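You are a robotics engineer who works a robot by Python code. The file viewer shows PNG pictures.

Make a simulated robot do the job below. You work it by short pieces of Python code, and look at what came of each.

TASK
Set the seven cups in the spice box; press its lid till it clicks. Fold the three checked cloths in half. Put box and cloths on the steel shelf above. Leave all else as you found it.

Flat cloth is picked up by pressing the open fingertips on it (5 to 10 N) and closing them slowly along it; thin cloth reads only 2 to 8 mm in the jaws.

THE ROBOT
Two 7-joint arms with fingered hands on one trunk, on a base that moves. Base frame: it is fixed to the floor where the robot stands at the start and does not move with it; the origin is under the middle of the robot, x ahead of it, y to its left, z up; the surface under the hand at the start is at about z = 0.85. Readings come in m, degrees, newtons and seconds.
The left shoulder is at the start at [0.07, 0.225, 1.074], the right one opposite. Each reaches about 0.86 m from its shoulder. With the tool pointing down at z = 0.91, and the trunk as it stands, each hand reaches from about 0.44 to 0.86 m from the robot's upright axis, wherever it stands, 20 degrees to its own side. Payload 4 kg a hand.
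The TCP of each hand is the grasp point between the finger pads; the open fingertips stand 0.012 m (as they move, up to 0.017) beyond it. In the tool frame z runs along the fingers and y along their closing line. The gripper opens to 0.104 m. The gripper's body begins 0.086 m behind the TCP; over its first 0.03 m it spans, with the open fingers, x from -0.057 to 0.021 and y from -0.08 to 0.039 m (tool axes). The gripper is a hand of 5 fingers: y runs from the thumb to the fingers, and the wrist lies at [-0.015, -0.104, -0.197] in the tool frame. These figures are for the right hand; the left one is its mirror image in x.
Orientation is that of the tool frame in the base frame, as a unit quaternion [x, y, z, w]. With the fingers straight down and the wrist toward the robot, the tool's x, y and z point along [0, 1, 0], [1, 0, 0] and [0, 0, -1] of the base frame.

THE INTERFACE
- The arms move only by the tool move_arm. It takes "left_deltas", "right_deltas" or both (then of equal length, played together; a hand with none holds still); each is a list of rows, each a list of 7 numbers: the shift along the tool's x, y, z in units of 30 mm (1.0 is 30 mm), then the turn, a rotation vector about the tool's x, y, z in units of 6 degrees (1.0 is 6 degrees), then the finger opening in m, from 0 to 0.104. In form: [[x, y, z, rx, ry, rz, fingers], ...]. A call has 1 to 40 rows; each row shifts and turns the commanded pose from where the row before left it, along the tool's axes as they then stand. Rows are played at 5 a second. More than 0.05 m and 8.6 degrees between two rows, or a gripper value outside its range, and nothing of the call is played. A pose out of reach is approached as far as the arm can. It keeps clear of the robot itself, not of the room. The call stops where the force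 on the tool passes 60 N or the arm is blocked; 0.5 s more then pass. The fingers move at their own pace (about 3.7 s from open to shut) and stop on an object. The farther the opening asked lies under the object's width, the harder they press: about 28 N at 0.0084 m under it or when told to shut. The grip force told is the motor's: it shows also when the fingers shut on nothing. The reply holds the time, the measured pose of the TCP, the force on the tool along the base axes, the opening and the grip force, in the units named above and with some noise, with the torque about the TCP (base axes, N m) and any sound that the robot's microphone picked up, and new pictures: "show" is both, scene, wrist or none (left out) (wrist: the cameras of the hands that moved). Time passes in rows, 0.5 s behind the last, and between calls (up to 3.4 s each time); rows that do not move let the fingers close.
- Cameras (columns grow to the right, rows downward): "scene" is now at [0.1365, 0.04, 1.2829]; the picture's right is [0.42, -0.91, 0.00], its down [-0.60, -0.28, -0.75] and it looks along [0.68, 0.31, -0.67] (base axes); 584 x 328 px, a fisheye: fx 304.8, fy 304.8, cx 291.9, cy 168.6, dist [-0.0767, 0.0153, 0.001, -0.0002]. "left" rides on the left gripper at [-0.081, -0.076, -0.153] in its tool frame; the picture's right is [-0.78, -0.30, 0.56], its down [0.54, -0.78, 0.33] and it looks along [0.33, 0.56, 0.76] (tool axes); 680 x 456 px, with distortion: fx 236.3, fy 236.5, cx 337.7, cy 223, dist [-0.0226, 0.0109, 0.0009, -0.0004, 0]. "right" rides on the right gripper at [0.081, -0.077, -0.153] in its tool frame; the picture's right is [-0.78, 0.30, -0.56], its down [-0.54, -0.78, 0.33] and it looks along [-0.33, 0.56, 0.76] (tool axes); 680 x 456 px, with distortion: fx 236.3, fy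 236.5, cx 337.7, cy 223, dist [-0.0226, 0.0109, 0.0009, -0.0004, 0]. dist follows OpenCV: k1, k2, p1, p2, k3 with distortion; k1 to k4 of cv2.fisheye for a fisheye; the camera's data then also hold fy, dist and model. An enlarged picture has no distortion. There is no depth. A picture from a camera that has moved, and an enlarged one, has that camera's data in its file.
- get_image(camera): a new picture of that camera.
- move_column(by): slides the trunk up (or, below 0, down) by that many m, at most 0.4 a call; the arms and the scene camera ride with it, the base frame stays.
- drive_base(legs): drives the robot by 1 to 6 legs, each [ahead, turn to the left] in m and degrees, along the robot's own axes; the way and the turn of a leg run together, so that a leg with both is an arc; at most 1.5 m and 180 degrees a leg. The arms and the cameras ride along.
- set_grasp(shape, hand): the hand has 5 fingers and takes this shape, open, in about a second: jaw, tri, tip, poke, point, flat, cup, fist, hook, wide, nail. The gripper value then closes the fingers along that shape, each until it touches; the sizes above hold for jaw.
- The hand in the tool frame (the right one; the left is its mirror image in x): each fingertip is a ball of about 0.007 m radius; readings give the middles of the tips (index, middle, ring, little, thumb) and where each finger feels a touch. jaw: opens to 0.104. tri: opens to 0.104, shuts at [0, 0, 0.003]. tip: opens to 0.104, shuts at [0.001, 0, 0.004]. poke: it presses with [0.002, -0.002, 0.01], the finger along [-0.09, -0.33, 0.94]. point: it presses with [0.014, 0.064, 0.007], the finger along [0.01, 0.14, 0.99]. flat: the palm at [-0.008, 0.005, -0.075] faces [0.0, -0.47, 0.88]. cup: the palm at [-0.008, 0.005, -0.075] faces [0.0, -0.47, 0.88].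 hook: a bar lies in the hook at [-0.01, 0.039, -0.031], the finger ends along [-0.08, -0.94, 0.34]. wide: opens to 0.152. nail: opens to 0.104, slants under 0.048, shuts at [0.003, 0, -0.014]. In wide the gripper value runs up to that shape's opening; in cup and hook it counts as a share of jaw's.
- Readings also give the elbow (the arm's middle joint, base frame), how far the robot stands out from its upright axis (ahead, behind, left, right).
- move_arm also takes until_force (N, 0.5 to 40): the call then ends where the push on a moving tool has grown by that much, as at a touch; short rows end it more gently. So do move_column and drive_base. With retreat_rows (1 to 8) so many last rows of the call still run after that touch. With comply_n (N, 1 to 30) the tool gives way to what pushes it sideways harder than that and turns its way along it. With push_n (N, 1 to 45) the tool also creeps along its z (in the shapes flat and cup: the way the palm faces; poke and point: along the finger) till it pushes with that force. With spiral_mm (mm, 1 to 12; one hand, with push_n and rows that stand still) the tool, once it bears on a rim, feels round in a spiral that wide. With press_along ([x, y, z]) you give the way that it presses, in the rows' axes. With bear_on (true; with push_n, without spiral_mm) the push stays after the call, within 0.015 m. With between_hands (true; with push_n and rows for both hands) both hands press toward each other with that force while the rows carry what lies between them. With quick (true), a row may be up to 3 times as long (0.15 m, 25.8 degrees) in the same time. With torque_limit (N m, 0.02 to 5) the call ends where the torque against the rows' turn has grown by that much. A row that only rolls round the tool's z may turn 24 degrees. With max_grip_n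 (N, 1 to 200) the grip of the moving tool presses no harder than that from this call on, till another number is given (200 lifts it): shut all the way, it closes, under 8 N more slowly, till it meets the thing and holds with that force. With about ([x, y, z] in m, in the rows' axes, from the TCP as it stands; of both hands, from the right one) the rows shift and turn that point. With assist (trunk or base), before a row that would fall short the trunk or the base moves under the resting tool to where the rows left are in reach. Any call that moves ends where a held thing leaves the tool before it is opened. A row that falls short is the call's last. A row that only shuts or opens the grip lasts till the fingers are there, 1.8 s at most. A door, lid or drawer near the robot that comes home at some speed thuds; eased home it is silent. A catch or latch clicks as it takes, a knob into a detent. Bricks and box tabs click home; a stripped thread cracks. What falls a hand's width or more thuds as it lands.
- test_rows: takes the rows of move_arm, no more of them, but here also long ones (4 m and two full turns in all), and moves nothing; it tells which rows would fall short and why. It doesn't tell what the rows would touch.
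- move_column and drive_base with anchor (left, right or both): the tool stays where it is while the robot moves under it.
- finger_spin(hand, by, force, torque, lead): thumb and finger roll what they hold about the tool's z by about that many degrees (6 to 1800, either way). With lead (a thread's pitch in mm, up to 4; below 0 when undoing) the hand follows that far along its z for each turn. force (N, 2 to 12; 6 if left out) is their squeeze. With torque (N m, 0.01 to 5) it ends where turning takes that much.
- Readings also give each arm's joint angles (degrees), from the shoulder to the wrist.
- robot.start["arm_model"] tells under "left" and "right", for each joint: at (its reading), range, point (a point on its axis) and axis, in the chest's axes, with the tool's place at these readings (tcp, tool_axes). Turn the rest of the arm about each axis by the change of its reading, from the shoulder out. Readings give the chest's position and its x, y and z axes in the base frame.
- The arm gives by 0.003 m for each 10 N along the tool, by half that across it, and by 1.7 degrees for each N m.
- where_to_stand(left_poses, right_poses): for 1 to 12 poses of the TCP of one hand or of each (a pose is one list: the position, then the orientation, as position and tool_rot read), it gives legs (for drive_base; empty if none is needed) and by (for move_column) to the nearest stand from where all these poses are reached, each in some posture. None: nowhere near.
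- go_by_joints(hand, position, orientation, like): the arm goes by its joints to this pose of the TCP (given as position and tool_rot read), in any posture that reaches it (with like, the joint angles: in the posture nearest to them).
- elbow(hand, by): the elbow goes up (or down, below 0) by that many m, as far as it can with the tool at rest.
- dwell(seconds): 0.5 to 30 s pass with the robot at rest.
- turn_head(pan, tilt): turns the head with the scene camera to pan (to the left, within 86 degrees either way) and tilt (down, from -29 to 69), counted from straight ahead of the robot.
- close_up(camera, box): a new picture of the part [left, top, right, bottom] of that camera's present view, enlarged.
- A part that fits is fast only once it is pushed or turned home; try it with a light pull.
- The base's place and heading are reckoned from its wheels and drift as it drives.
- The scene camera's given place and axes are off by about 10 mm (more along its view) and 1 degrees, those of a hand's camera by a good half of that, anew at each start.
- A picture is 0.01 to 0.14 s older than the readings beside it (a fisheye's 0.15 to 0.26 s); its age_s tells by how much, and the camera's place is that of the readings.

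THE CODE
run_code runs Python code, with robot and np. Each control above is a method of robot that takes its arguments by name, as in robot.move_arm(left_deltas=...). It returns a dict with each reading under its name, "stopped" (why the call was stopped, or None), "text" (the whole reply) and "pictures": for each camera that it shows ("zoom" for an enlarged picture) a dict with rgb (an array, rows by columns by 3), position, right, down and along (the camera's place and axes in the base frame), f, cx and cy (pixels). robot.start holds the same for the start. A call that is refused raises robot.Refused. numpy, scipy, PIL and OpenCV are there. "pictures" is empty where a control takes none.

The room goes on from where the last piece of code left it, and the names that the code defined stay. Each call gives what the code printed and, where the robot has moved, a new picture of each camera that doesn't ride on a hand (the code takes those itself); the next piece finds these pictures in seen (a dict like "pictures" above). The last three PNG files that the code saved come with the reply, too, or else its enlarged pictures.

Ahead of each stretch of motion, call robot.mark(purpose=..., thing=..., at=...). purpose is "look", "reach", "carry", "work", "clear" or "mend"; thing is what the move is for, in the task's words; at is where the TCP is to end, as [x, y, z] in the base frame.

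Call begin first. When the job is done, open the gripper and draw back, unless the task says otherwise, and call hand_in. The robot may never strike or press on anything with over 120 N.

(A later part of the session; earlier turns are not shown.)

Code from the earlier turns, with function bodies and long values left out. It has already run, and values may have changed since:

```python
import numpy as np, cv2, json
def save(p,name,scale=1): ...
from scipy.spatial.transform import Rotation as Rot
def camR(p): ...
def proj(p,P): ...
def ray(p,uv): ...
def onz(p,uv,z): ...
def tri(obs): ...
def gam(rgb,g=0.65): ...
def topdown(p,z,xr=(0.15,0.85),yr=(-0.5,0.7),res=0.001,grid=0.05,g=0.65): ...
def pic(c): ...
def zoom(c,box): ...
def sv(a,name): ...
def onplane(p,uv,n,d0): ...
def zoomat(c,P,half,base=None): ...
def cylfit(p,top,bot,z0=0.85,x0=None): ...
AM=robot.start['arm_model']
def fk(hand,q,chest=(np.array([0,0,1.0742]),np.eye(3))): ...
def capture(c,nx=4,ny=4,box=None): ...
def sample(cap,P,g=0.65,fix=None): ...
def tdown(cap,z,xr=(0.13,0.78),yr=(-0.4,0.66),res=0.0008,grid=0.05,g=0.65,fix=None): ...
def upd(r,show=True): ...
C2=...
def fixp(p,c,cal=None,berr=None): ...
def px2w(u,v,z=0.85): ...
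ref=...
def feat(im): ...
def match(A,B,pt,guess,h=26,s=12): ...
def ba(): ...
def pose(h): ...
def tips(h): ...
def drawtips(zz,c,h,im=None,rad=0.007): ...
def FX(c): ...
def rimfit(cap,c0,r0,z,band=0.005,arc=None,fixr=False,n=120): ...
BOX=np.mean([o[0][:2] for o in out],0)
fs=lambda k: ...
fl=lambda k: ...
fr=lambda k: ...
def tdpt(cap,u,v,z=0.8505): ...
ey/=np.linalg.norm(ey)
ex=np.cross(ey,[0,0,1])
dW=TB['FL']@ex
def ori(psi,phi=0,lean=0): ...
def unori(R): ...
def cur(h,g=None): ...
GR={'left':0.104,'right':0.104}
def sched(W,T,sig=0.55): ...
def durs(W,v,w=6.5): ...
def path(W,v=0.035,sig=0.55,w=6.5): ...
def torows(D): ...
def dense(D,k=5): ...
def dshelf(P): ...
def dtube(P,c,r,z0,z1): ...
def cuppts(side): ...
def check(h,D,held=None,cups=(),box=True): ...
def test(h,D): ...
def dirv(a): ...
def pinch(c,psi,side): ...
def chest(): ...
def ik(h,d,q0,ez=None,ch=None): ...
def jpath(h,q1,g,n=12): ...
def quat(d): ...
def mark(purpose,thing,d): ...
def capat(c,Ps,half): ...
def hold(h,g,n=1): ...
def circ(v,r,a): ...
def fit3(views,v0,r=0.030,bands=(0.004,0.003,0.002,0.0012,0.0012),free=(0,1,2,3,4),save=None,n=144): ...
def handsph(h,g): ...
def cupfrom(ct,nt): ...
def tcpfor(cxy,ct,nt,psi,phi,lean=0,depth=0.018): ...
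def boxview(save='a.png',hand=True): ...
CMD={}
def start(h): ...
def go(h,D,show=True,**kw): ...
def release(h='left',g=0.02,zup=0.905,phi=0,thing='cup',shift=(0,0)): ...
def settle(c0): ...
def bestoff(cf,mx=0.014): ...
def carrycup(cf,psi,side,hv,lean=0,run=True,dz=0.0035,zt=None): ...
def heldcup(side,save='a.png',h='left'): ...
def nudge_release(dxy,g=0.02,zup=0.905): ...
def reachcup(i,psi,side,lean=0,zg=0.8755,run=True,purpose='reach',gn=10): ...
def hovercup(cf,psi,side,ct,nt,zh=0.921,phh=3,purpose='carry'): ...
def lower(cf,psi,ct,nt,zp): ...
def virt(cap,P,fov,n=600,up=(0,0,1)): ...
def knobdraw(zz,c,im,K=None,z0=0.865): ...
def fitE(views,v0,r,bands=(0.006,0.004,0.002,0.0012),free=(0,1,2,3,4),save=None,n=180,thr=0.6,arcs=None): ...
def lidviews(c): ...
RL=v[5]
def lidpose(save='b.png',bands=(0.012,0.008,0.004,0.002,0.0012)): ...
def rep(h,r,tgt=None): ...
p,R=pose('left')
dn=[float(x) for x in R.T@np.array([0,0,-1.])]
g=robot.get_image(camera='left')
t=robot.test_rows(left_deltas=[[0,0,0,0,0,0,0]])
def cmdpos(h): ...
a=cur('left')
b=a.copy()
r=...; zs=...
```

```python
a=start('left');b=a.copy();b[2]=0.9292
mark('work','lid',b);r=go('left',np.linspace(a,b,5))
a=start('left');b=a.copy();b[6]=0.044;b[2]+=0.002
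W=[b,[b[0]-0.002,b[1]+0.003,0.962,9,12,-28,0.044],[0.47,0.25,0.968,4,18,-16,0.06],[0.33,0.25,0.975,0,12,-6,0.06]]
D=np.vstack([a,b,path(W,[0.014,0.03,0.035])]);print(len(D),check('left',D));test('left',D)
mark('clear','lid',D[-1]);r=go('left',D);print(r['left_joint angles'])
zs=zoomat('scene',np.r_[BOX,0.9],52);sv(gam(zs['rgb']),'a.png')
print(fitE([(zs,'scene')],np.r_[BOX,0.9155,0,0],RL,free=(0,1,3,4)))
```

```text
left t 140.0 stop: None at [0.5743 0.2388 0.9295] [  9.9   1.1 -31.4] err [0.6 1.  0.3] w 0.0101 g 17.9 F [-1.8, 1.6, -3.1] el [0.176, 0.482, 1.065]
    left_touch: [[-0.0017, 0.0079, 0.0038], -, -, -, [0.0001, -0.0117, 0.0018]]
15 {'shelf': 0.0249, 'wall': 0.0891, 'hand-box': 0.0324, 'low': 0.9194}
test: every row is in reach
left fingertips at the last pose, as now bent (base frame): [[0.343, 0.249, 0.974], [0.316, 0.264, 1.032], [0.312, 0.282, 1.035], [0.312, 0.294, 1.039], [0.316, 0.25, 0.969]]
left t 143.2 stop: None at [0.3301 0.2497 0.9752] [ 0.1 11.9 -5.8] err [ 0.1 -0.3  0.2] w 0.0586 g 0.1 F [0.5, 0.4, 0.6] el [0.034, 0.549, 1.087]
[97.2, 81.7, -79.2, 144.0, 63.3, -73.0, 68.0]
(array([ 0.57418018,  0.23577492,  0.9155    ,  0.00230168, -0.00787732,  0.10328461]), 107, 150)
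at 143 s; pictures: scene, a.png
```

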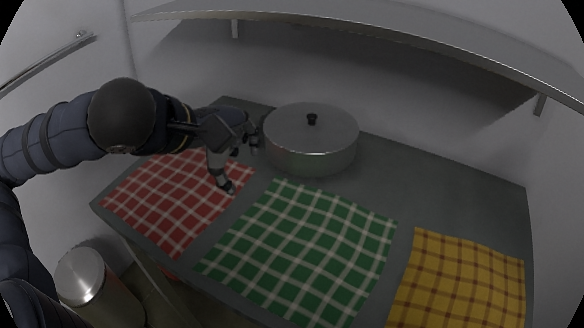

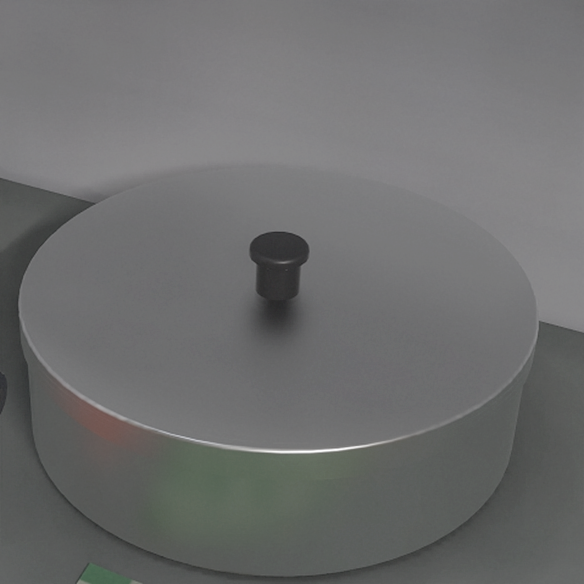

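```python
BOX=np.array([0.574,0.2355])
TH=np.degrees(np.arctan2(ex[1],ex[0]))
def uv2xy(u,v): return ex[:2]*u+ey[:2]*v
def xy2uv(p): return np.array([np.asarray(p)[:2]@ex[:2],np.asarray(p)[:2]@ey[:2]])
CL={k:xy2uv(tdpt(C2['scene'],*ref[k],z=0.8515)) for k in ref}
for k in CL: print(k,CL[k].round(3))
def tuv(cap,z,ur,vr,res=0.0006,grid=0.05,fix=None,g=0.65):
    us=np.arange(ur[1],ur[0],-res);vs=np.arange(vr[1],vr[0],-res);U,V_=np.meshgrid(us,vs,indexing='ij')
    P=U[...,None]*ex+V_[...,None]*ey;P[...,2]=z
    im=sample(cap,P,g,fix or FX(cap['cam']))
    if grid:
        ov=im.copy()
        for x in np.arange(np.ceil(ur[0]/grid)*grid,ur[1],grid):
            r=int(round((ur[1]-x)/res));cv2.line(ov,(0,r),(im.shape[1],r),(0,255,255),1)
            for k in (im,ov): cv2.putText(k,f'{x:.2f}',(2,r-2),0,0.4,(255,255,0),1)
        for y in np.arange(np.ceil(vr[0]/grid)*grid,vr[1],grid):
            c=int(round((vr[1]-y)/res));cv2.line(ov,(c,0),(c,im.shape[0]),(0,255,255),1)
            for k in (im,ov): cv2.putText(k,f'{y:.2f}',(c+2,12),0,0.4,(255,255,0),1)
        im=cv2.addWeighted(im,0.8,ov,0.2,0)
    return im
sv(tuv(C2['scene'],0.8515,(0.15,0.48),(-0.31,0.63),0.0007),'a.png')
im=tuv(C2['right'],0.8515,(0.41,0.45),(-0.29,0.01),0.0002,grid=0);sv(cv2.resize(im,(1500,700),interpolation=cv2.INTER_CUBIC),'b.png')
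def PD(u,v,z,phi=0,lean=0,g=0.05,dpsi=0): return np.r_[uv2xy(u,v),z,TH+dpsi,phi,lean,g]
def standch(u,v,hd,z): return np.r_[uv2xy(u,v),z],Rot.from_euler('z',hd+TH,degrees=True).as_matrix()
def feas(h,d,ch):
    best=None
    for dz in(-0.10,-0.17,-0.04):
        q,e=ik(h,d,np.array([40,40,-30,100,60,-60,20.]),ch[0][2]+dz,ch)
        rg=np.array(AM[h]['range']);m=np.minimum(q-rg[:,0],rg[:,1]-q).min()
        if best is None or (e<0.5,m)>(best[1]<0.5,best[2]): best=(q,e,m,fk(h,q,ch)[0][3])
    return f'{h[0]} q={best[0].round(0)} e={best[1]:.1f} m={best[2]:.0f} el={np.r_[xy2uv(best[3]),best[3][2]].round(2)}'
for nm,vc,st in(('yellow',-0.135,(-0.281,0.08,-25)),('green',0.165,(-0.281,0.08,6)),('red',0.47,(-0.172,0.151,22))):
  for zc in(1.074,):
    ch=standch(*st,zc);print(nm,zc)
    for u,z,phi in((0.305,0.862,0),(0.41,0.98,15),(0.30,0.865,40)):
        print('  ',u,feas('left',PD(u,vc+0.112,z,phi,-6),ch),'|',feas('right',PD(u,vc-0.112,z,phi,6),ch))
```

```text
rFR [0.442 0.333]
rFL [0.44  0.593]
rNL [0.177 0.594]
rNR [0.18  0.333]
gFL [0.445 0.288]
gFR [0.437 0.027]
gNL [0.182 0.299]
gNR [0.173 0.039]
yFL [ 0.438 -0.006]
yFR [ 0.443 -0.267]
yNL [ 0.175 -0.008]
yNR [ 0.181 -0.268]
yellow 1.074
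   0.305 l q=[ 81.  40. -81. 109.  47. -91.  93.] e=0.0 m=24 el=[0.2  0.32 1.03] | r q=[ 82.  25. -80.  76.  69. -59.  29.] e=0.0 m=48 el=[-0.09 -0.39  1.03]
   0.41 l q=[ 80.  36. -64.  96.  33. -93.  73.] e=0.0 m=22 el=[0.2  0.3  1.03] | r q=[ 81.   8. -52.  53.  55. -60.  13.] e=0.0 m=31 el=[-0.03 -0.32  1.03]
   0.3 l q=[  52.   35.  -73.  121.  -19. -101.   87.] e=0.0 m=14 el=[0.15 0.31 0.9 ] | r q=[  82.   40. -102.   99.  -10.  -30.  104.] e=0.0 m=45 el=[-0.16 -0.44  1.03]
green 1.074
   0.305 l q=[ 80.  42. -80. 102.  56. -68.  58.] e=0.0 m=42 el=[-0.    0.54  1.03] | r q=[ 81.  35. -82. 106.  49. -81.  80.] e=0.0 m=34 el=[ 0.11 -0.28  1.03]
   0.41 l q=[ 80.  32. -63.  85.  48. -68.  45.] e=0.0 m=47 el=[0.03 0.5  1.03] | r q=[ 81.  27. -65.  91.  38. -81.  62.] e=0.0 m=34 el=[ 0.12 -0.24  1.03]
   0.3 l q=[ 42.  47. -58. 120.  -7. -55.  73.] e=0.0 m=24 el=[-0.09  0.56  0.9 ] | r q=[  83.   35. -108.  122.   -4.  -88.  110.] e=0.0 m=22 el=[ 0.11 -0.28  1.03]
red 1.074
   0.305 l q=[ 77.  54. -76.  97.  75. -58.  23.] e=0.0 m=47 el=[-0.1   0.7   1.03] | r q=[  83.   15.  -85.  106.   47. -102.  109.] e=0.0 m=13 el=[0.3  0.03 1.03]
   0.41 l q=[ 79.  41. -60.  82.  70. -59.  16.] e=0.0 m=56 el=[-0.03  0.67  1.03] | r q=[  82.   14.  -68.   96.   28. -107.   84.] e=0.0 m=8 el=[0.3  0.03 1.03]
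   0.3 l q=[ 42.  67. -56. 112.  14. -17.  62.] e=0.0 m=32 el=[-0.2   0.7   0.97] | r q=[  50.    6.  -79.  111.  -31. -115.   81.] e=0.1 m=0 el=[0.22 0.05 0.86]
at 143 s; pictures: a.png, b.png
```

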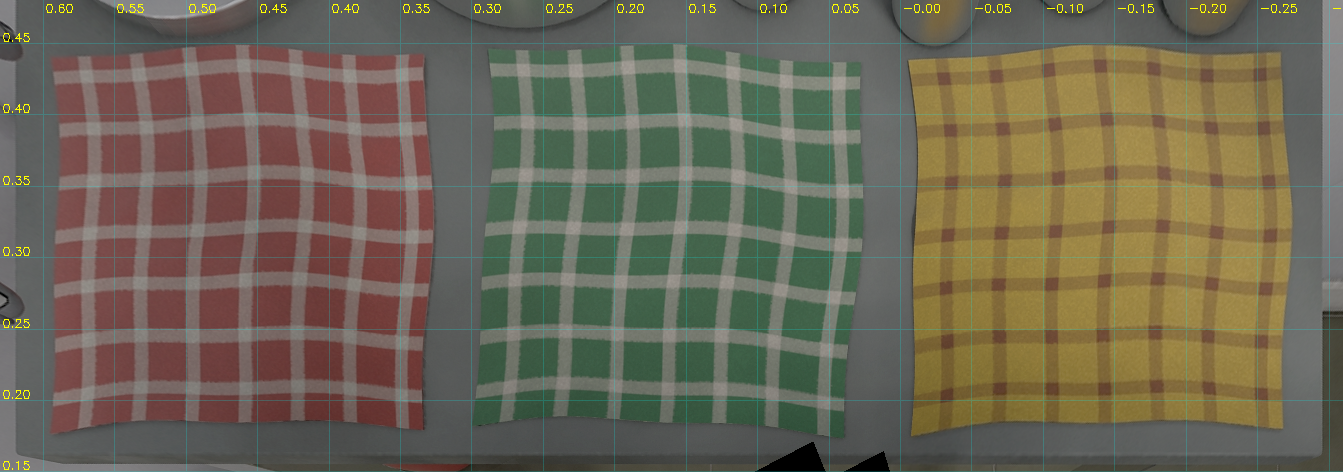

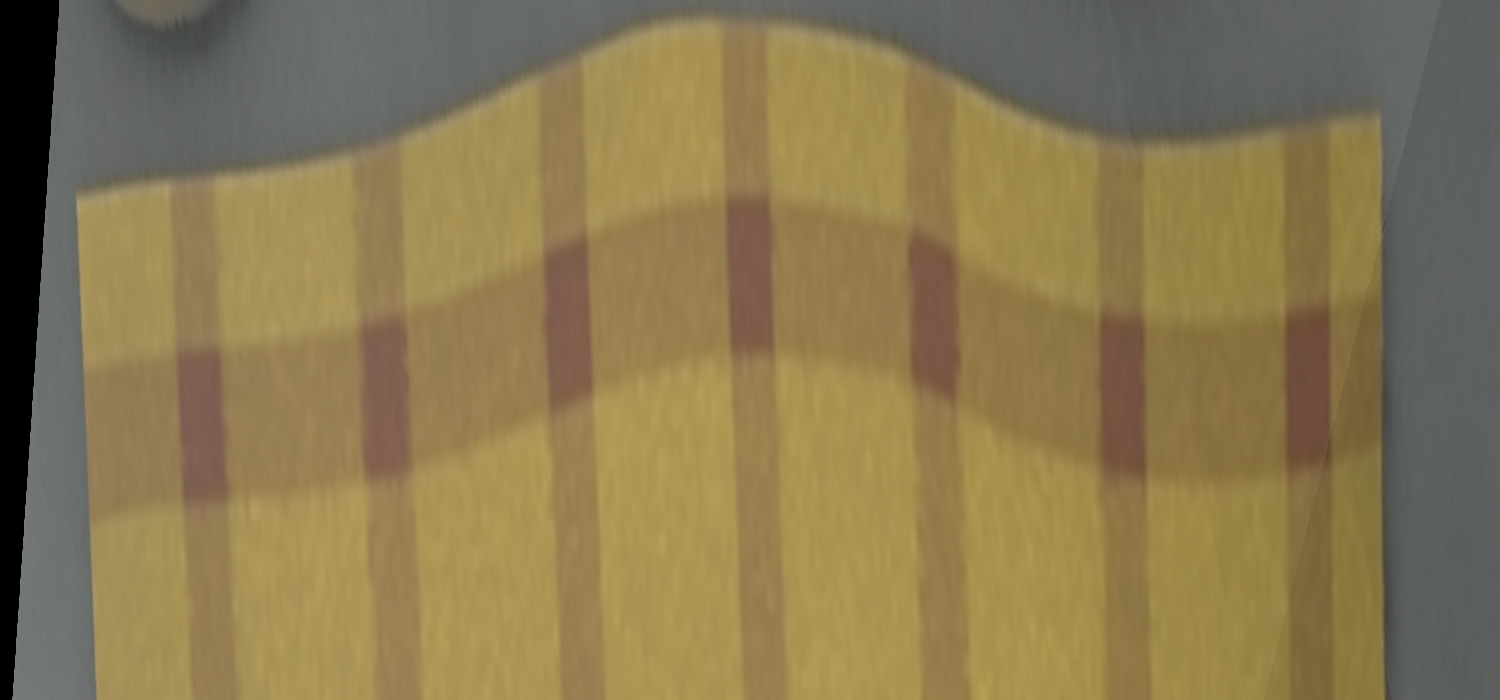

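```python
robot.mark(purpose='look',thing='floor behind',at=[float(x) for x in pose('left')[0]])
r=upd(robot.turn_head(pan=-86,tilt=35),False)
zs=zoom('scene',[330,0,584,328]);sv(gam(zs['rgb']),'a.png');sv(gam(cv2.resize(r['pictures']['scene']['rgb'],None,fx=2,fy=2)),'b.png')
for nm,vc,st in(('yellow',-0.137,(-0.262,0.16,-22)),('green',0.163,(-0.262,0.16,0)),('red',0.463,(-0.262,0.16,22))):
  for zc in(1.074,1.15):
    ch=standch(*st,zc);print(nm,zc)
    for u,z,phi in((0.308,0.862,0),(0.41,0.98,15),(0.30,0.865,40)):
        print('  ',u,feas('left',PD(u,vc+0.11,z,phi,-6),ch),'|',feas('right',PD(u,vc-0.11,z,phi,6),ch))
```

```text
yellow 1.074
   0.308 l q=[ 82.  21. -83.  95.  46. -92.  95.] e=0.0 m=23 el=[0.21 0.32 1.03] | r q=[ 81.  37. -77.  76.  75. -58.  19.] e=0.0 m=57 el=[-0.1  -0.35  1.03]
   0.41 l q=[ 81.  17. -65.  84.  27. -94.  74.] e=0.0 m=21 el=[0.21 0.3  1.03] | r q=[ 80.  21. -53.  57.  63. -60.   6.] e=0.0 m=44 el=[-0.03 -0.29  1.03]
   0.3 l q=[  57.   16.  -79.  107.  -19. -104.   88.] e=0.0 m=11 el=[0.17 0.31 0.9 ] | r q=[ 80.  54. -98.  99. -14. -19. 105.] e=0.0 m=45 el=[-0.18 -0.39  1.03]
yellow 1.15
   0.308 l q=[ 83.  20. -97.  93.  45. -81. 104.] e=0.0 m=34 el=[0.21 0.31 1.11] | r q=[ 68.  35. -69.  74.  66. -55.  16.] e=0.0 m=58 el=[-0.1  -0.33  1.05]
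   0.41 l q=[ 82.  20. -80.  85.  31. -85.  86.] e=0.0 m=30 el=[0.21 0.31 1.11] | r q=[ 81.  26. -73.  58.  74. -44.  10.] e=0.0 m=49 el=[-0.05 -0.31  1.11]
   0.3 l q=[  58.   16.  -91.  100.  -18. -101.  101.] e=0.0 m=14 el=[0.17 0.31 0.98] | r q=[ 63.  50. -88.  92. -33. -17. 114.] e=0.0 m=52 el=[-0.18 -0.37  1.05]
green 1.074
   0.308 l q=[ 80.  41. -81. 109.  51. -76.  72.] e=0.0 m=35 el=[0.07 0.59 1.03] | r q=[ 81.  40. -82. 109.  51. -76.  73.] e=0.0 m=35 el=[ 0.07 -0.26  1.03]
   0.41 l q=[ 80.  33. -64.  95.  43. -77.  58.] e=0.0 m=38 el=[0.09 0.55 1.03] | r q=[ 80.  32. -65.  95.  42. -77.  58.] e=0.0 m=38 el=[ 0.1  -0.22  1.03]
   0.3 l q=[ 46.  44. -67. 127. -14. -72.  80.] e=0.0 m=17 el=[-0.01  0.6   0.9 ] | r q=[  82.   43. -108.  126.   -9.  -79.  108.] e=0.0 m=18 el=[ 0.06 -0.28  1.03]
green 1.15
   0.308 l q=[ 67.  40. -78. 107.  40. -73.  71.] e=0.0 m=37 el=[0.05 0.58 1.05] | r q=[ 82.  39. -96. 107.  45. -65.  81.] e=0.0 m=37 el=[ 0.07 -0.26  1.11]
   0.41 l q=[ 81.  36. -79.  96.  39. -66.  68.] e=0.0 m=48 el=[0.08 0.56 1.11] | r q=[ 81.  35. -79.  96.  39. -66.  68.] e=0.0 m=48 el=[ 0.09 -0.24  1.11]
   0.3 l q=[ 46.  44. -80. 119. -25. -68.  94.] e=0.0 m=25 el=[-0.01  0.6   0.98] | r q=[  68.   42. -106.  119.  -21.  -76.  110.] e=0.0 m=25 el=[ 0.05 -0.27  1.05]
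red 1.074
   0.308 l q=[ 81.  38. -77.  76.  76. -58.  18.] e=0.0 m=57 el=[-0.1   0.67  1.03] | r q=[ 82.  20. -83.  94.  46. -92.  95.] e=0.0 m=23 el=[0.21 0.01 1.03]
   0.41 l q=[ 80.  21. -52.  56.  64. -60.   5.] e=0.0 m=44 el=[-0.03  0.61  1.03] | r q=[ 81.  16. -65.  82.  27. -94.  74.] e=0.0 m=21 el=[0.21 0.03 1.03]
   0.3 l q=[ 60.  53. -72.  98.  13. -18.  66.] e=0.0 m=46 el=[-0.2   0.7   0.97] | r q=[  58.   15.  -79.  106.  -19. -104.   88.] e=0.0 m=11 el=[0.17 0.02 0.9 ]
red 1.15
   0.308 l q=[ 68.  35. -68.  73.  67. -55.  15.] e=0.0 m=58 el=[-0.1   0.65  1.05] | r q=[ 83.  19. -97.  92.  45. -81. 104.] e=0.0 m=34 el=[0.21 0.01 1.11]
   0.41 l q=[ 81.  26. -73.  57.  75. -44.   9.] e=0.0 m=49 el=[-0.05  0.63  1.11] | r q=[ 82.  19. -80.  84.  31. -85.  86.] e=0.0 m=30 el=[0.21 0.01 1.11]
   0.3 l q=[ 42.  46. -57.  91.  13. -13.  52.] e=0.0 m=53 el=[-0.21  0.67  0.98] | r q=[  58.   15.  -91.   99.  -18. -101.  101.] e=0.0 m=14 el=[0.17 0.02 0.98]
at 146 s; pictures: scene, a.png, b.png
```

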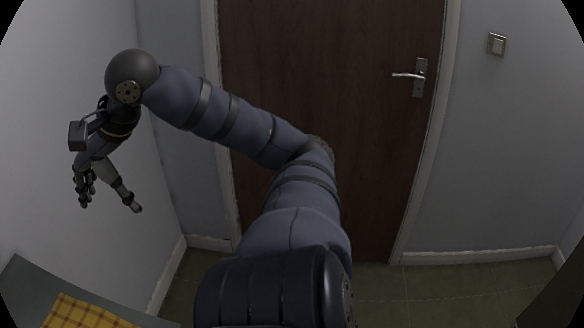

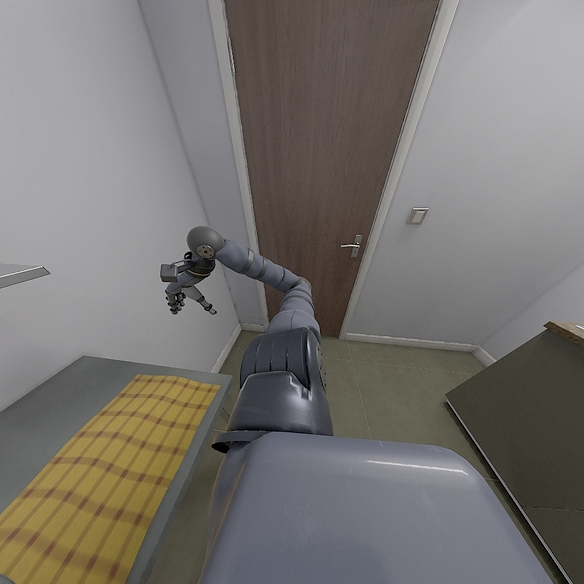

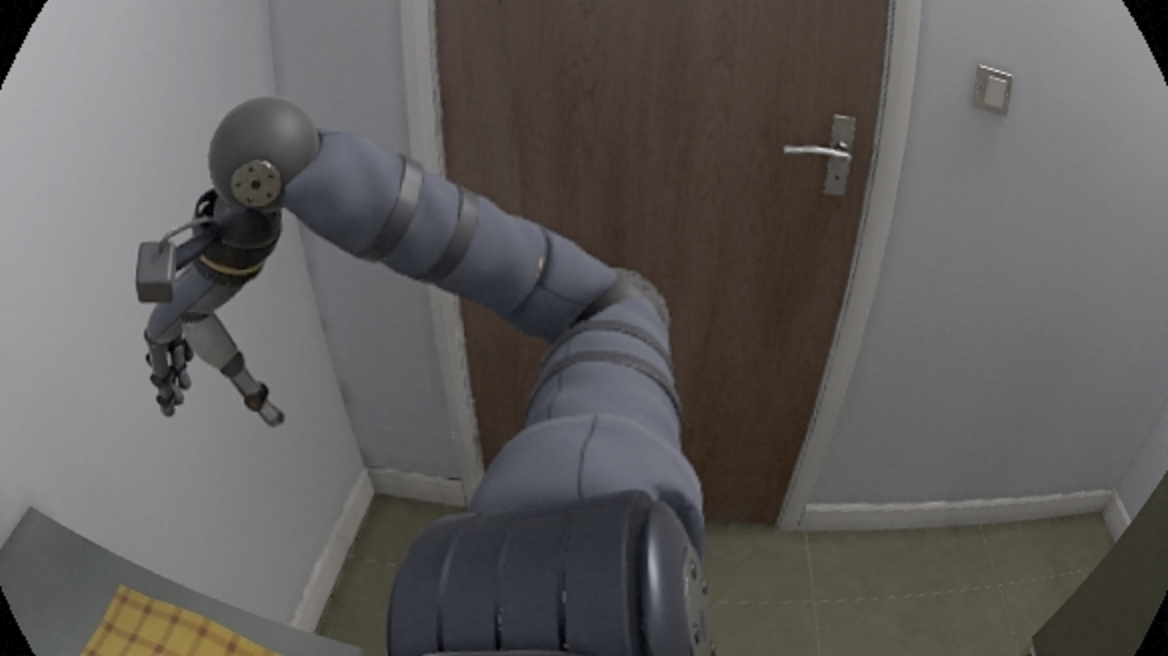

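```python
q=fixp(zs,'scene')
for nm,uv in(('cab',[(445,402),(500,490),(560,584)]),('right wall',[(242,330),(340,338),(475,352)])):
    print(nm,[xy2uv(P).round(2).tolist() for P in onz(q,uv,0.0)])
P=onz(q,[(445,402)],0.0)[0];print('top',onplane(q,[(548,327)],ey,P@ey).round(2))
q=fixp(C2['scene']['base'],'scene');print('bin top',[(z,xy2uv(onz(q,[(80,275)],z)[0]).round(2)) for z in(0.3,0.45,0.6)])
def tdobs(cap,u,v): p=cap['base'];return (fixp(p,cap['cam']),proj(p,px2w(u,v))[0])
X,e=tri([(q,(80,273)),tdobs(C2['left'],95,790)]);print(xy2uv(X),X[2],e)
```

```text
cab [[-1.15, -0.65], [-1.14, -0.26], [-1.13, -0.04]]
right wall [[0.68, -1.13], [-0.46, -1.15], [-1.78, -1.13]]
top [[-1.11 -0.59  0.83]]
bin top [(0.3, array([0.01, 1.05])), (0.45, array([0.02, 0.89])), (0.6, array([0.02, 0.74]))]
[0.0216189  0.93580309] 0.41754363316630766 [0.0016914861451491389, 0.0016914861451491118]
at 146 s; pictures: none, as the robot has not moved
```

```python
robot.mark(purpose='reach',thing='yellow checked cloth',at=[float(x) for x in PD(0.308,-0.027,0.86)[:3]])
r=upd(robot.drive_base(legs=[[-0.04,-55],[-0.15,0],[-0.05,30]]));CMD.clear();print(r['robot x, y, heading'],xy2uv(r['chest position']),[l for l in r['text'].split('\n') if 'heard' in l])
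r=upd(robot.turn_head(pan=0,tilt=44),False)
r=upd(robot.set_grasp(shape='jaw',hand='left'),False);GR['left']=0.104;print(r['left_grip_width'],r['left_joint angles'])
C4=capture('scene',4,3,(60,40,520,328));sv(tuv(C4,0.8515,(0.13,0.72),(-0.33,0.65),0.0008),'a.png')
```

```text
t 151.1 stopped: None
  left [0.2378, 0.2195, 0.975] [0.839, 0.531, 0.013, 0.114] F [0.4, 0.2, 0.5] w 0.0586 g 0.0 el [0.094, 0.615, 1.087]
  right [-0.0932, -0.3574, 1.0025] [0.842, 0.539, 0.0, -0.001] F [-0.4, 0.4, 0.8] w 0.1037 g 0.1 el [-0.434, -0.349, 1.004]
[-0.2558, 0.1735, -24.8] [-0.26716789  0.15955842] []
0.0946 [97.1, 81.7, -79.1, 143.8, 63.4, -72.9, 67.7]
at 161 s; pictures: scene, a.png
```

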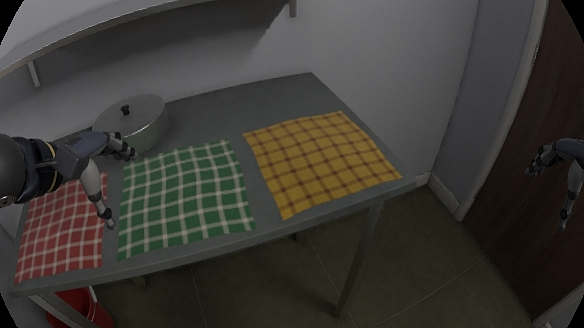

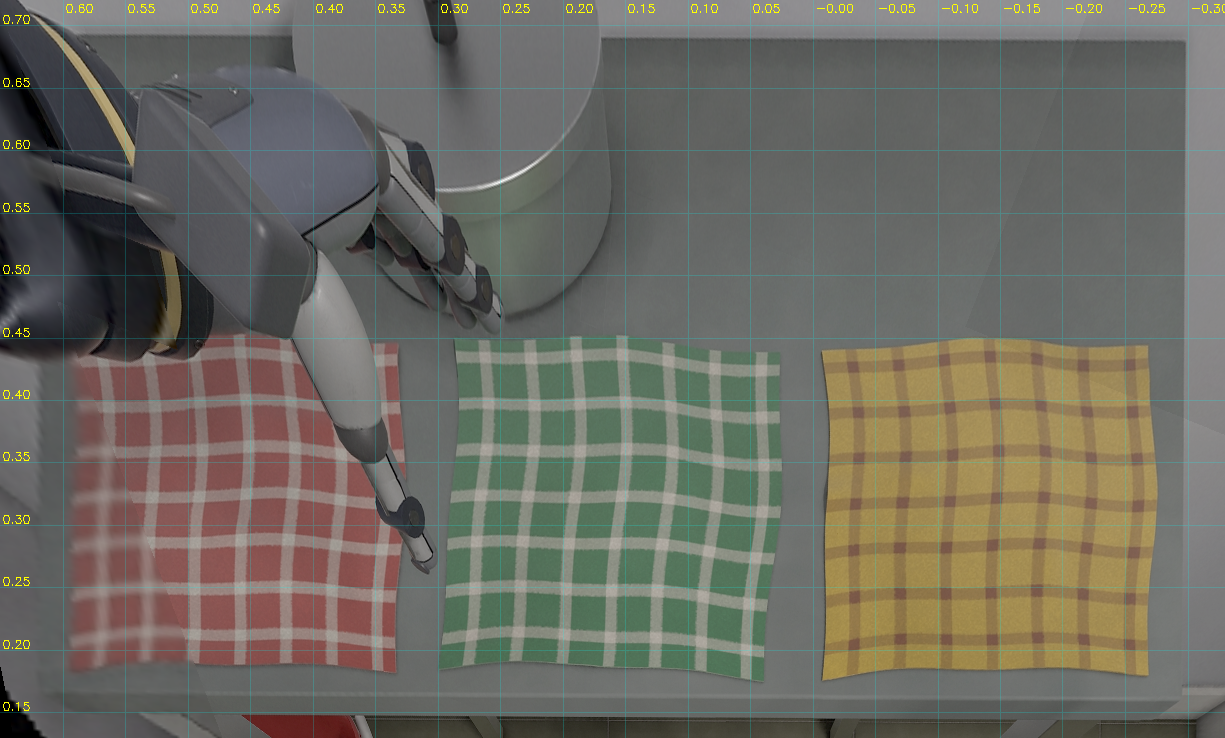

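```python
def start(h):
    c=cur(h)
    if h in CMD and np.linalg.norm(CMD[h][:3]-c[:3])<0.035: c=CMD[h].copy();c[6]=GR[h]
    else:
        cp=cmdpos(h)
        if np.linalg.norm(cp-c[:3])>0.002: c[:3]=cp
    return c
def path2(WL,WR,v=0.035,sig=0.6,w=6.5):
    T=np.maximum(durs(WL,v,w),durs(WR,v,w));return sched(WL,T,sig),sched(WR,T,sig)
def test2(DL,DR):
    t=robot.test_rows(left_deltas=torows(DL),right_deltas=torows(DR))['text'];print('test:',' | '.join(l[:330] for l in t.split('\n') if 'fingertips' not in l));return 'short' not in t
def go2(DL,DR,**kw):
    r=upd(robot.move_arm(left_deltas=torows(DL),right_deltas=torows(DR),**kw),False)
    for h,D in(('left',DL),('right',DR)):
        GR[h]=float(D[-1][6])
        if r['stopped'] or 'push_n' in kw or 'comply_n' in kw: CMD.pop(h,None)
        else: CMD[h]=D[-1].copy()
    for h,D in(('left',DL),('right',DR)):
        c=cur(h);print(h,'uvz',np.r_[xy2uv(c),c[2]].round(4),c[3:6].round(1),'err',((c[:3]-D[-1][:3])*1000).round(1),'w',r[h+'_grip_width'],'g',r[h+'_gripper_force'],'F',r[h+'_ft_force'],'el',np.r_[xy2uv(r[h+'_elbow']),r[h+'_elbow'][2]].round(2),'q',np.round(r[h+'_joint angles']))
    print('t',r['clock'],'stop:',r['stopped'],[l for l in r['text'].split('\n') if '_touch' in l or not l.startswith(('left_','right_','clock','trunk travel','robot x','stands out','chest','head pan','left joints','right joints'))])
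    return r
def shelfgap(h,D):
    m=9
    for d in dense(D):
        R=ori(*d[3:6]);c,r=handsph(h,d[6]);s=1 if h=='left' else -1
        c=np.vstack([c[:7],c[12:],[[s*x,d[6]/2+0.007+dy,z] for x in(0.011,0.028,0.043) for dy,z in((0,0.0 if x<0.04 else -0.015),(0.012*(1-d[6]/0.05),-0.035))]]);r=np.r_[r[:7],r[12:],[0.009]*6]
        P=d[:3]+c@R.T;m=min(m,(dshelf(P)-r).min(),(dW-P@ex-r).min())
    return round(float(m),4)
HW=0.108;LN=6;GW=0.06
uL,vL,uR,vR=0.3085,-0.030,0.3115,-0.246
WL=[start('left'),PD(uL-0.01,vL+0.02,0.92,3,-LN,GW),PD(uL,vL,0.885,0,-LN,GW),PD(uL,vL,0.868,0,-LN,GW)]
WR=[start('right'),PD(uR-0.03,vR-0.01,0.93,3,LN,GW),PD(uR,vR,0.885,0,LN,GW),PD(uR,vR,0.868,0,LN,GW)]
DL,DR=path2(WL,WR,[0.04,0.02,0.01]);print(len(DL),shelfgap('left',DL),shelfgap('right',DR));test2(DL,DR)
```

```text
18 0.1666 0.1733
test: right hand would fall short: row 14, 15 (row 14: joint 1, 2 at its end (1 is at the shoulder); short by 0.014 m and 1.0 degrees; another posture of the arm reaches the last pose; with assist the robot looks for a place from which the rows are in reach)
at 165 s; pictures: scene
```

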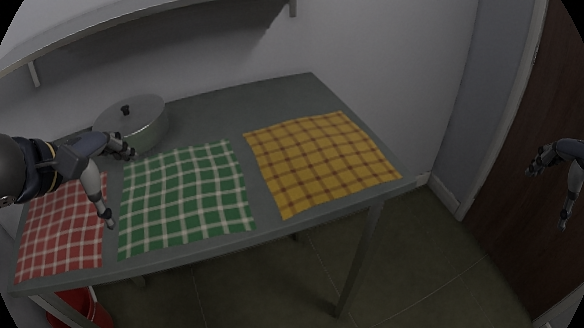

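```python
d1=PD(0.25,-0.265,0.94,4,LN)[:6]
q1,e=ik('right',d1,np.array([65,45,-55,95,65,-60,20.]),0.99);print(q1.round(0),e)
D,E=jpath('right',q1,0.104);print(np.c_[[xy2uv(d) for d in D],D[:,2],[xy2uv(d) for d in E],E[:,2]].round(3)[::2])
if D[:,2].min()>0.91:
    mark('reach','yellow checked cloth',PD(uR,vR,0.862))
    r=upd(robot.go_by_joints(hand='right',position=[float(x) for x in d1[:3]],orientation=quat(d1),like=[float(x) for x in q1]),False);CMD.pop('right',None);rep('right',r,d1)
    WL=[start('left'),PD(uL-0.01,vL+0.03,0.92,3,-LN,GW),PD(uL,vL,0.885,0,-LN,GW),PD(uL,vL,0.869,0,-LN,GW)]
    WR=[start('right'),PD(uR-0.01,vR-0.003,0.915,1,LN,GW),PD(uR,vR,0.885,0,LN,GW),PD(uR,vR,0.869,0,LN,GW)]
    DL,DR=path2(WL,WR,[0.035,0.02,0.01])
    if test2(DL,DR):
        r=go2(DL,DR)
        def look(P=None,half=75,save='a.png'):
            P=(pose('left')[0]+pose('right')[0])/2 if P is None else P
            sv(gam(zoomat('scene',P,half)['rgb']),save)
            sv(np.hstack([gam(zoom('left',[200,130,560,440])['rgb']),gam(zoom('right',[120,130,480,440])['rgb'])]),'b.png')
        look();print(r['left_fingertips'],r['right_fingertips'])
```

```text
[ 67.  42. -46.  91.  66. -76.  17.] 3.796833090614756e-05
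[[-0.074 -0.362  1.002 -0.415 -0.371  1.003]
 [-0.037 -0.378  0.976 -0.39  -0.37   0.966]
 [ 0.018 -0.375  0.95  -0.347 -0.37   0.938]
 [ 0.086 -0.354  0.933 -0.291 -0.371  0.926]
 [ 0.156 -0.319  0.927 -0.228 -0.37   0.936]
 [ 0.221 -0.281  0.933 -0.168 -0.365  0.967]]
right t 168.5 stop: None at [ 0.2365 -0.278   0.9399] [-3.2  3.9  6. ] err [ 0.5 -0.5 -0.1] w 0.1037 g 0.1 F [0.6, 0.7, 0.1] el [-0.157, -0.351, 0.987]
test: every row is in reach
left uvz [ 0.3088 -0.0303  0.8693] [-3.   0.1 -6.1] err [ 0.3 -0.4  0.3] w 0.0605 g 0.0 F [-1.3, 0.5, 0.6] el [0.21 0.32 1.06] q [ 87.  21. -88.  94.  50. -89.  97.]
right uvz [ 0.3115 -0.245   0.8689] [-2.8  0.3  5.9] err [ 0.1  1.  -0.1] w 0.0588 g 0.1 F [1.0, 1.6, 1.1] el [-0.09 -0.32  0.97] q [ 67.  30. -50.  75.  60. -72.  13.]
t 173.0 stop: None []
[[-0.0064, 0.0369, 0.0039], [0.0107, 0.0366, 0.0044], [0.027, 0.038, 0.0001], [0.0423, 0.0401, -0.0122], [-0.0008, -0.0371, 0.0033]] [[0.005, 0.0371, 0.0052], [-0.0107, 0.0368, 0.0036], [-0.0271, 0.0383, 0.0003], [-0.0419, 0.04, -0.0113], [0.0001, -0.0364, 0.0034]]
at 173 s; pictures: scene, a.png, b.png
```

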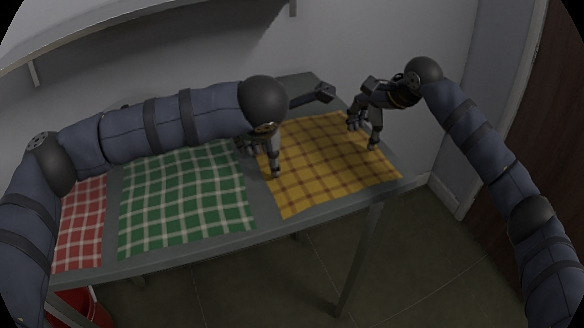

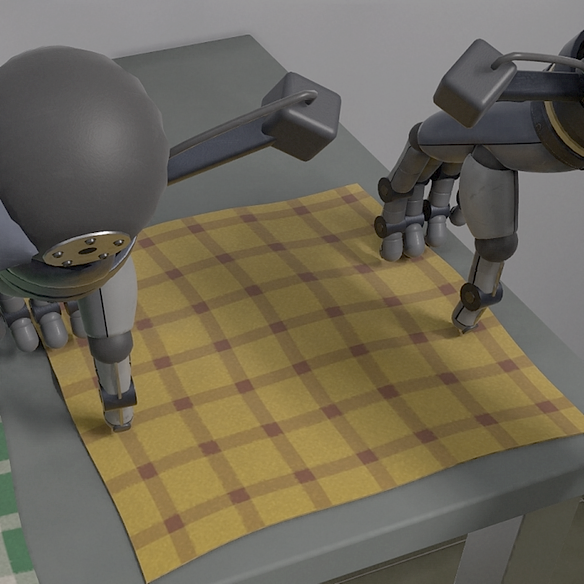

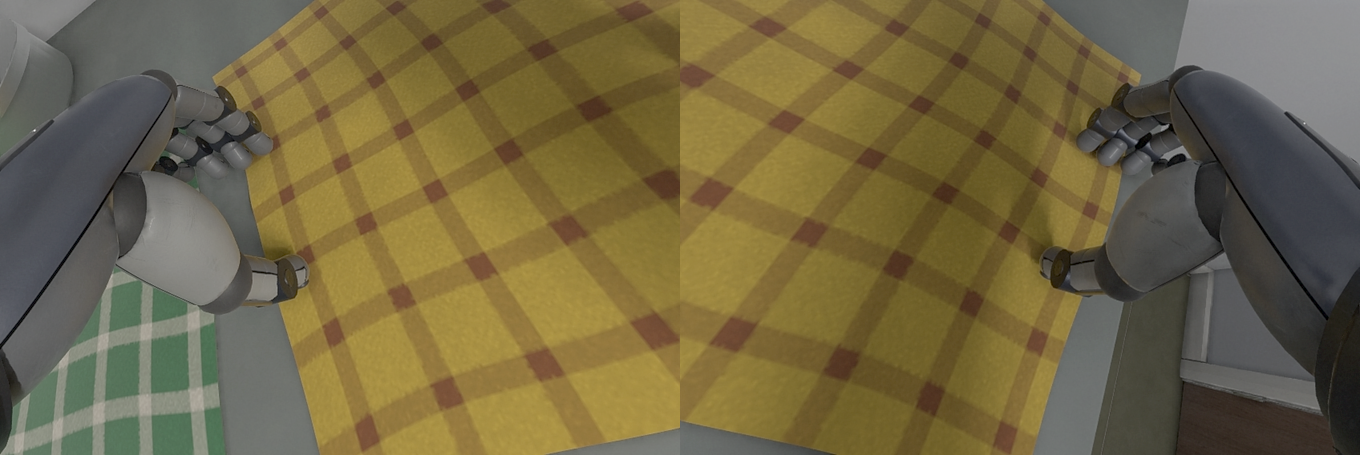

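```python
def pinch2(gw=GW,n0=4,n=14,push=7,thing='yellow checked cloth'):
    aL,aR=start('left'),start('right');gs=[gw]*(n0+1)+list(np.linspace(gw,0,n+1)[1:])+[0,0]
    DL=np.array([np.r_[aL[:6],g] for g in gs]);DR=np.array([np.r_[aR[:6],g] for g in gs])
    mark('work',thing,np.r_[aL[:2],0.863])
    r=go2(DL,DR,push_n=push,max_grip_n=200);print(r['left_fingertips'],r['right_fingertips']);return r
r=pinch2();look()
```

```text
left uvz [ 0.3099 -0.0306  0.863 ] [-2.9  0.9 -6.2] err [ 1.4 -0.7 -6. ] w 0.0547 g 0.0 F [-0.1, 0.2, 2.0] el [0.21 0.32 1.06] q [ 87.  21. -89.  94.  49. -88.  98.]
right uvz [ 0.3117 -0.2449  0.866 ] [-2.8  0.8  5.8] err [ 0.3  1.1 -3. ] w 0.0547 g 0.1 F [2.4, 0.5, 3.4] el [-0.09 -0.32  0.97] q [ 66.  30. -50.  75.  60. -71.  13.]
t 175.1 stop: stopped in row 5 (left hand): the held thing left the tool; the commanded pose is now the measured one ['stopped in row 5 (left hand): the held thing left the tool; the commanded pose is now the measured one']
[[-0.0061, 0.0351, 0.0037], [0.0112, 0.0341, 0.0036], [0.0277, 0.0363, 0.0001], [0.0432, 0.0368, -0.0116], [-0.0003, -0.0362, 0.0031]] [[0.0057, 0.0334, 0.0035], [-0.0106, 0.0359, 0.0039], [-0.0274, 0.0349, 0.0], [-0.0424, 0.0376, -0.012], [0.0, -0.0346, 0.0031]]
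at 175 s; pictures: scene, a.png, b.png
```

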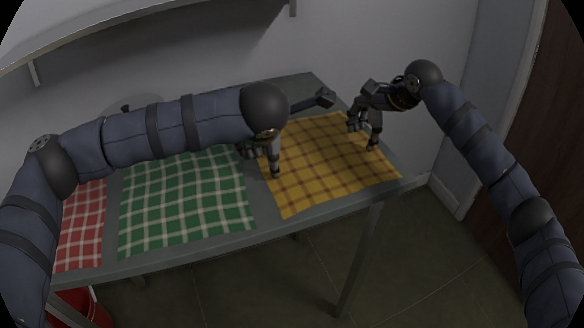

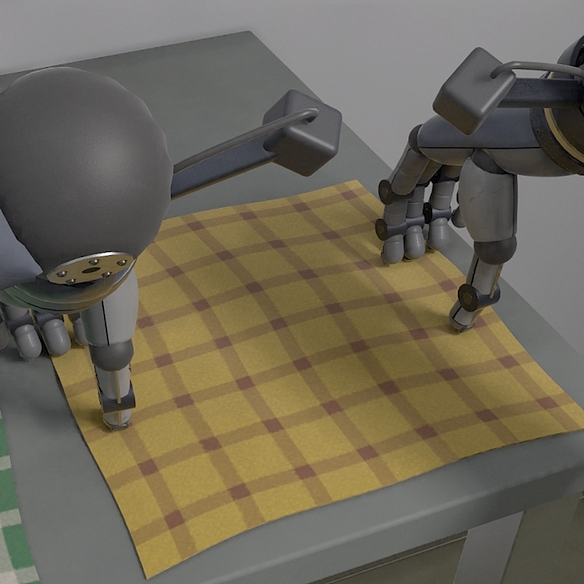

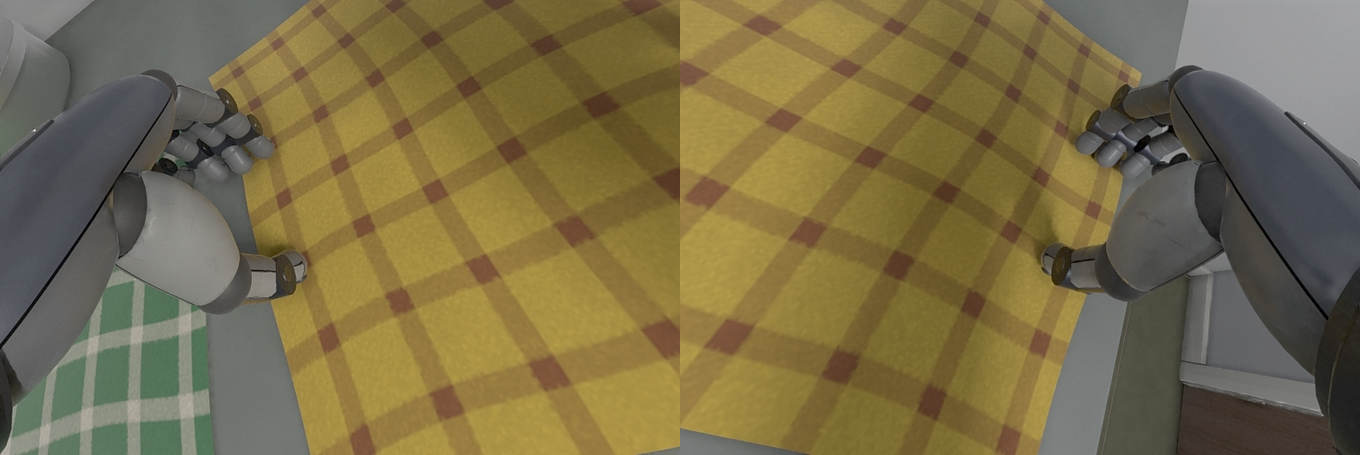

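```python
GR['left']=GR['right']=0.055
r=pinch2(gw=0.055,n0=5,n=12);look()
```

```text
left uvz [ 0.311  -0.0308  0.8628] [-2.9  0.7 -6.2] err [ 1.1 -0.3 -0.2] w 0.0302 g 14.3 F [-0.8, 0.1, -0.6] el [0.21 0.32 1.06] q [ 87.  20. -89.  94.  49. -88.  97.]
right uvz [ 0.3146 -0.2441  0.8655] [-2.7  1.6  5.6] err [ 2.9  0.6 -0.5] w 0.0439 g 0.0 F [1.2, 0.7, 4.1] el [-0.09 -0.32  0.96] q [ 66.  30. -50.  75.  59. -70.  13.]
t 177.3 stop: stopped in row 7 (right hand): the held thing left the tool; the commanded pose is now the measured one ['stopped in row 7 (right hand): the held thing left the tool; the commanded pose is now the measured one']
[[-0.006, 0.0142, 0.0014], [0.0114, 0.0237, 0.0031], [0.0263, 0.021, -0.0002], [0.0418, 0.0247, -0.0119], [-0.0013, -0.0093, -0.0009]] [[0.0064, 0.0303, 0.0043], [-0.0107, 0.0299, 0.0037], [-0.027, 0.0289, 0.0003], [-0.0429, 0.0322, -0.0117], [0.0002, -0.0294, 0.0033]]
at 178 s; pictures: scene, a.png, b.png
```

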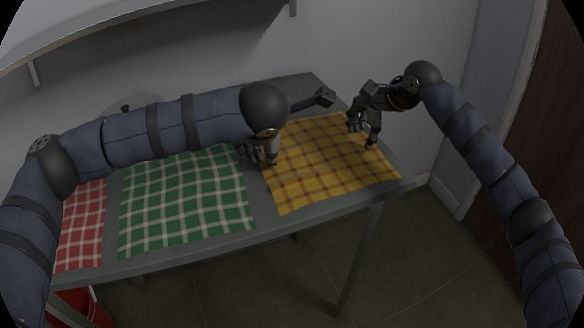

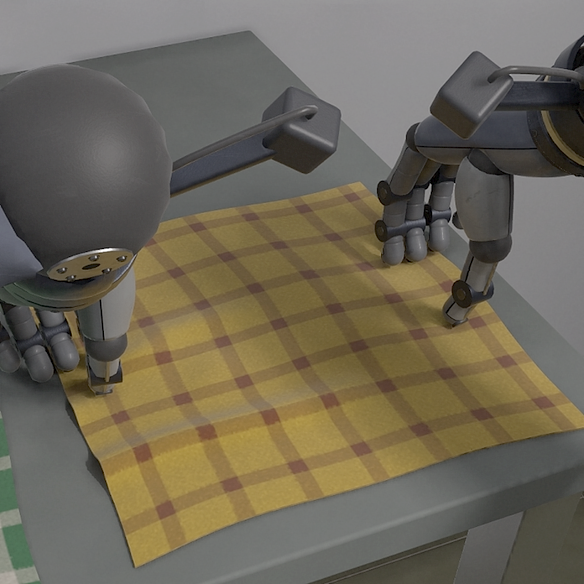

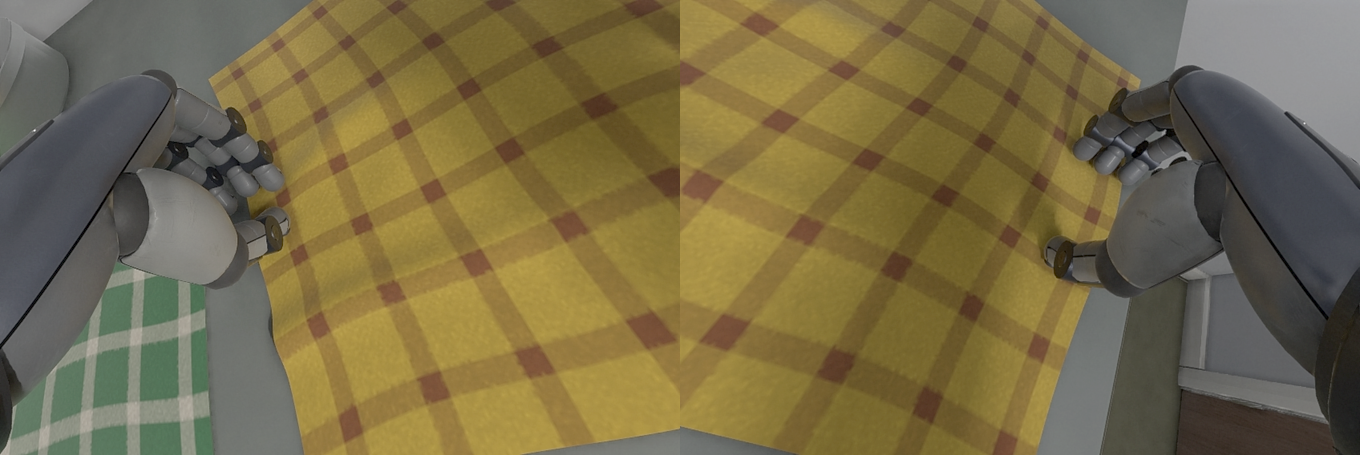

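```python
print(r['text'][:1500])
pl,pr=pose('left')[0],pose('right')[0]
sv(np.hstack([gam(zoomat('scene',pl,24)['rgb']),gam(zoomat('scene',pr,24)['rgb'])]),'a.png')
sv(np.hstack([gam(zoomat('left',pl,75)['rgb']),gam(zoomat('right',pr,75)['rgb'])]),'b.png')
sv(np.hstack([gam(zoomat('right',pl,45)['rgb']),gam(zoomat('left',pr,45)['rgb'])]),'c.png')
```

```text
clock: 177.3
left_position: [0.309, -0.0468, 0.8628]
left_tool_rot: [0.724, 0.688, -0.035, 0.042]
left_ft_force: [-0.8, 0.1, -0.6]
left_mean force: [-1.14, 0.66, 6.38]
left_ft_torque: [0.02, -0.2, 0.15]
left_grip_width: 0.0302
left_gripper_force: 14.3
left_shape: jaw
left_fingertips: [[-0.006, 0.0142, 0.0014], [0.0114, 0.0237, 0.0031], [0.0263, 0.021, -0.0002], [0.0418, 0.0247, -0.0119], [-0.0013, -0.0093, -0.0009]]
left_joint angles: [86.6, 20.5, -88.6, 93.7, 48.7, -88.4, 97.4]
left_elbow: [0.226, 0.304, 1.055]
right_position: [0.3016, -0.26, 0.8655]
right_tool_rot: [0.722, 0.69, 0.045, -0.024]
right_ft_force: [1.2, 0.7, 4.1]
right_mean force: [2.64, 0.12, 5.08]
right_ft_torque: [-0.24, -0.22, -0.13]
right_grip_width: 0.0439
right_gripper_force: 0.0
right_shape: jaw
right_fingertips: [[0.0064, 0.0303, 0.0043], [-0.0107, 0.0299, 0.0037], [-0.027, 0.0289, 0.0003], [-0.0429, 0.0322, -0.0117], [0.0002, -0.0294, 0.0033]]
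right_joint angles: [65.7, 30.3, -49.8, 75.4, 59.0, -70.2, 12.6]
right_elbow: [-0.105, -0.314, 0.965]
left joints allow a turn about the tool's z of: [170.0, -110.0]
right joints allow a turn about the tool's z of: [120.0, -60.0]
trunk travel left (down, up): [-0.568, 0.372]
robot x, y, heading: [-0.2558, 0.1735, -24.8]
stands out: [0.76, 0.27, 0.38, 0.46]
chest position: [-0.2584, 0.1731, 1.0732]
chest axes: [[0.9087, -0.4175, 0.0002], [0.4175, 0.9087, -0.0003], [-0.0001, 0.0004, 1.0]]
head pan, tilt: [-0.1, 43.9]
stopped in row 7 (right hand): the held thing le
at 178 s; pictures: a.png, b.png, c.png
```

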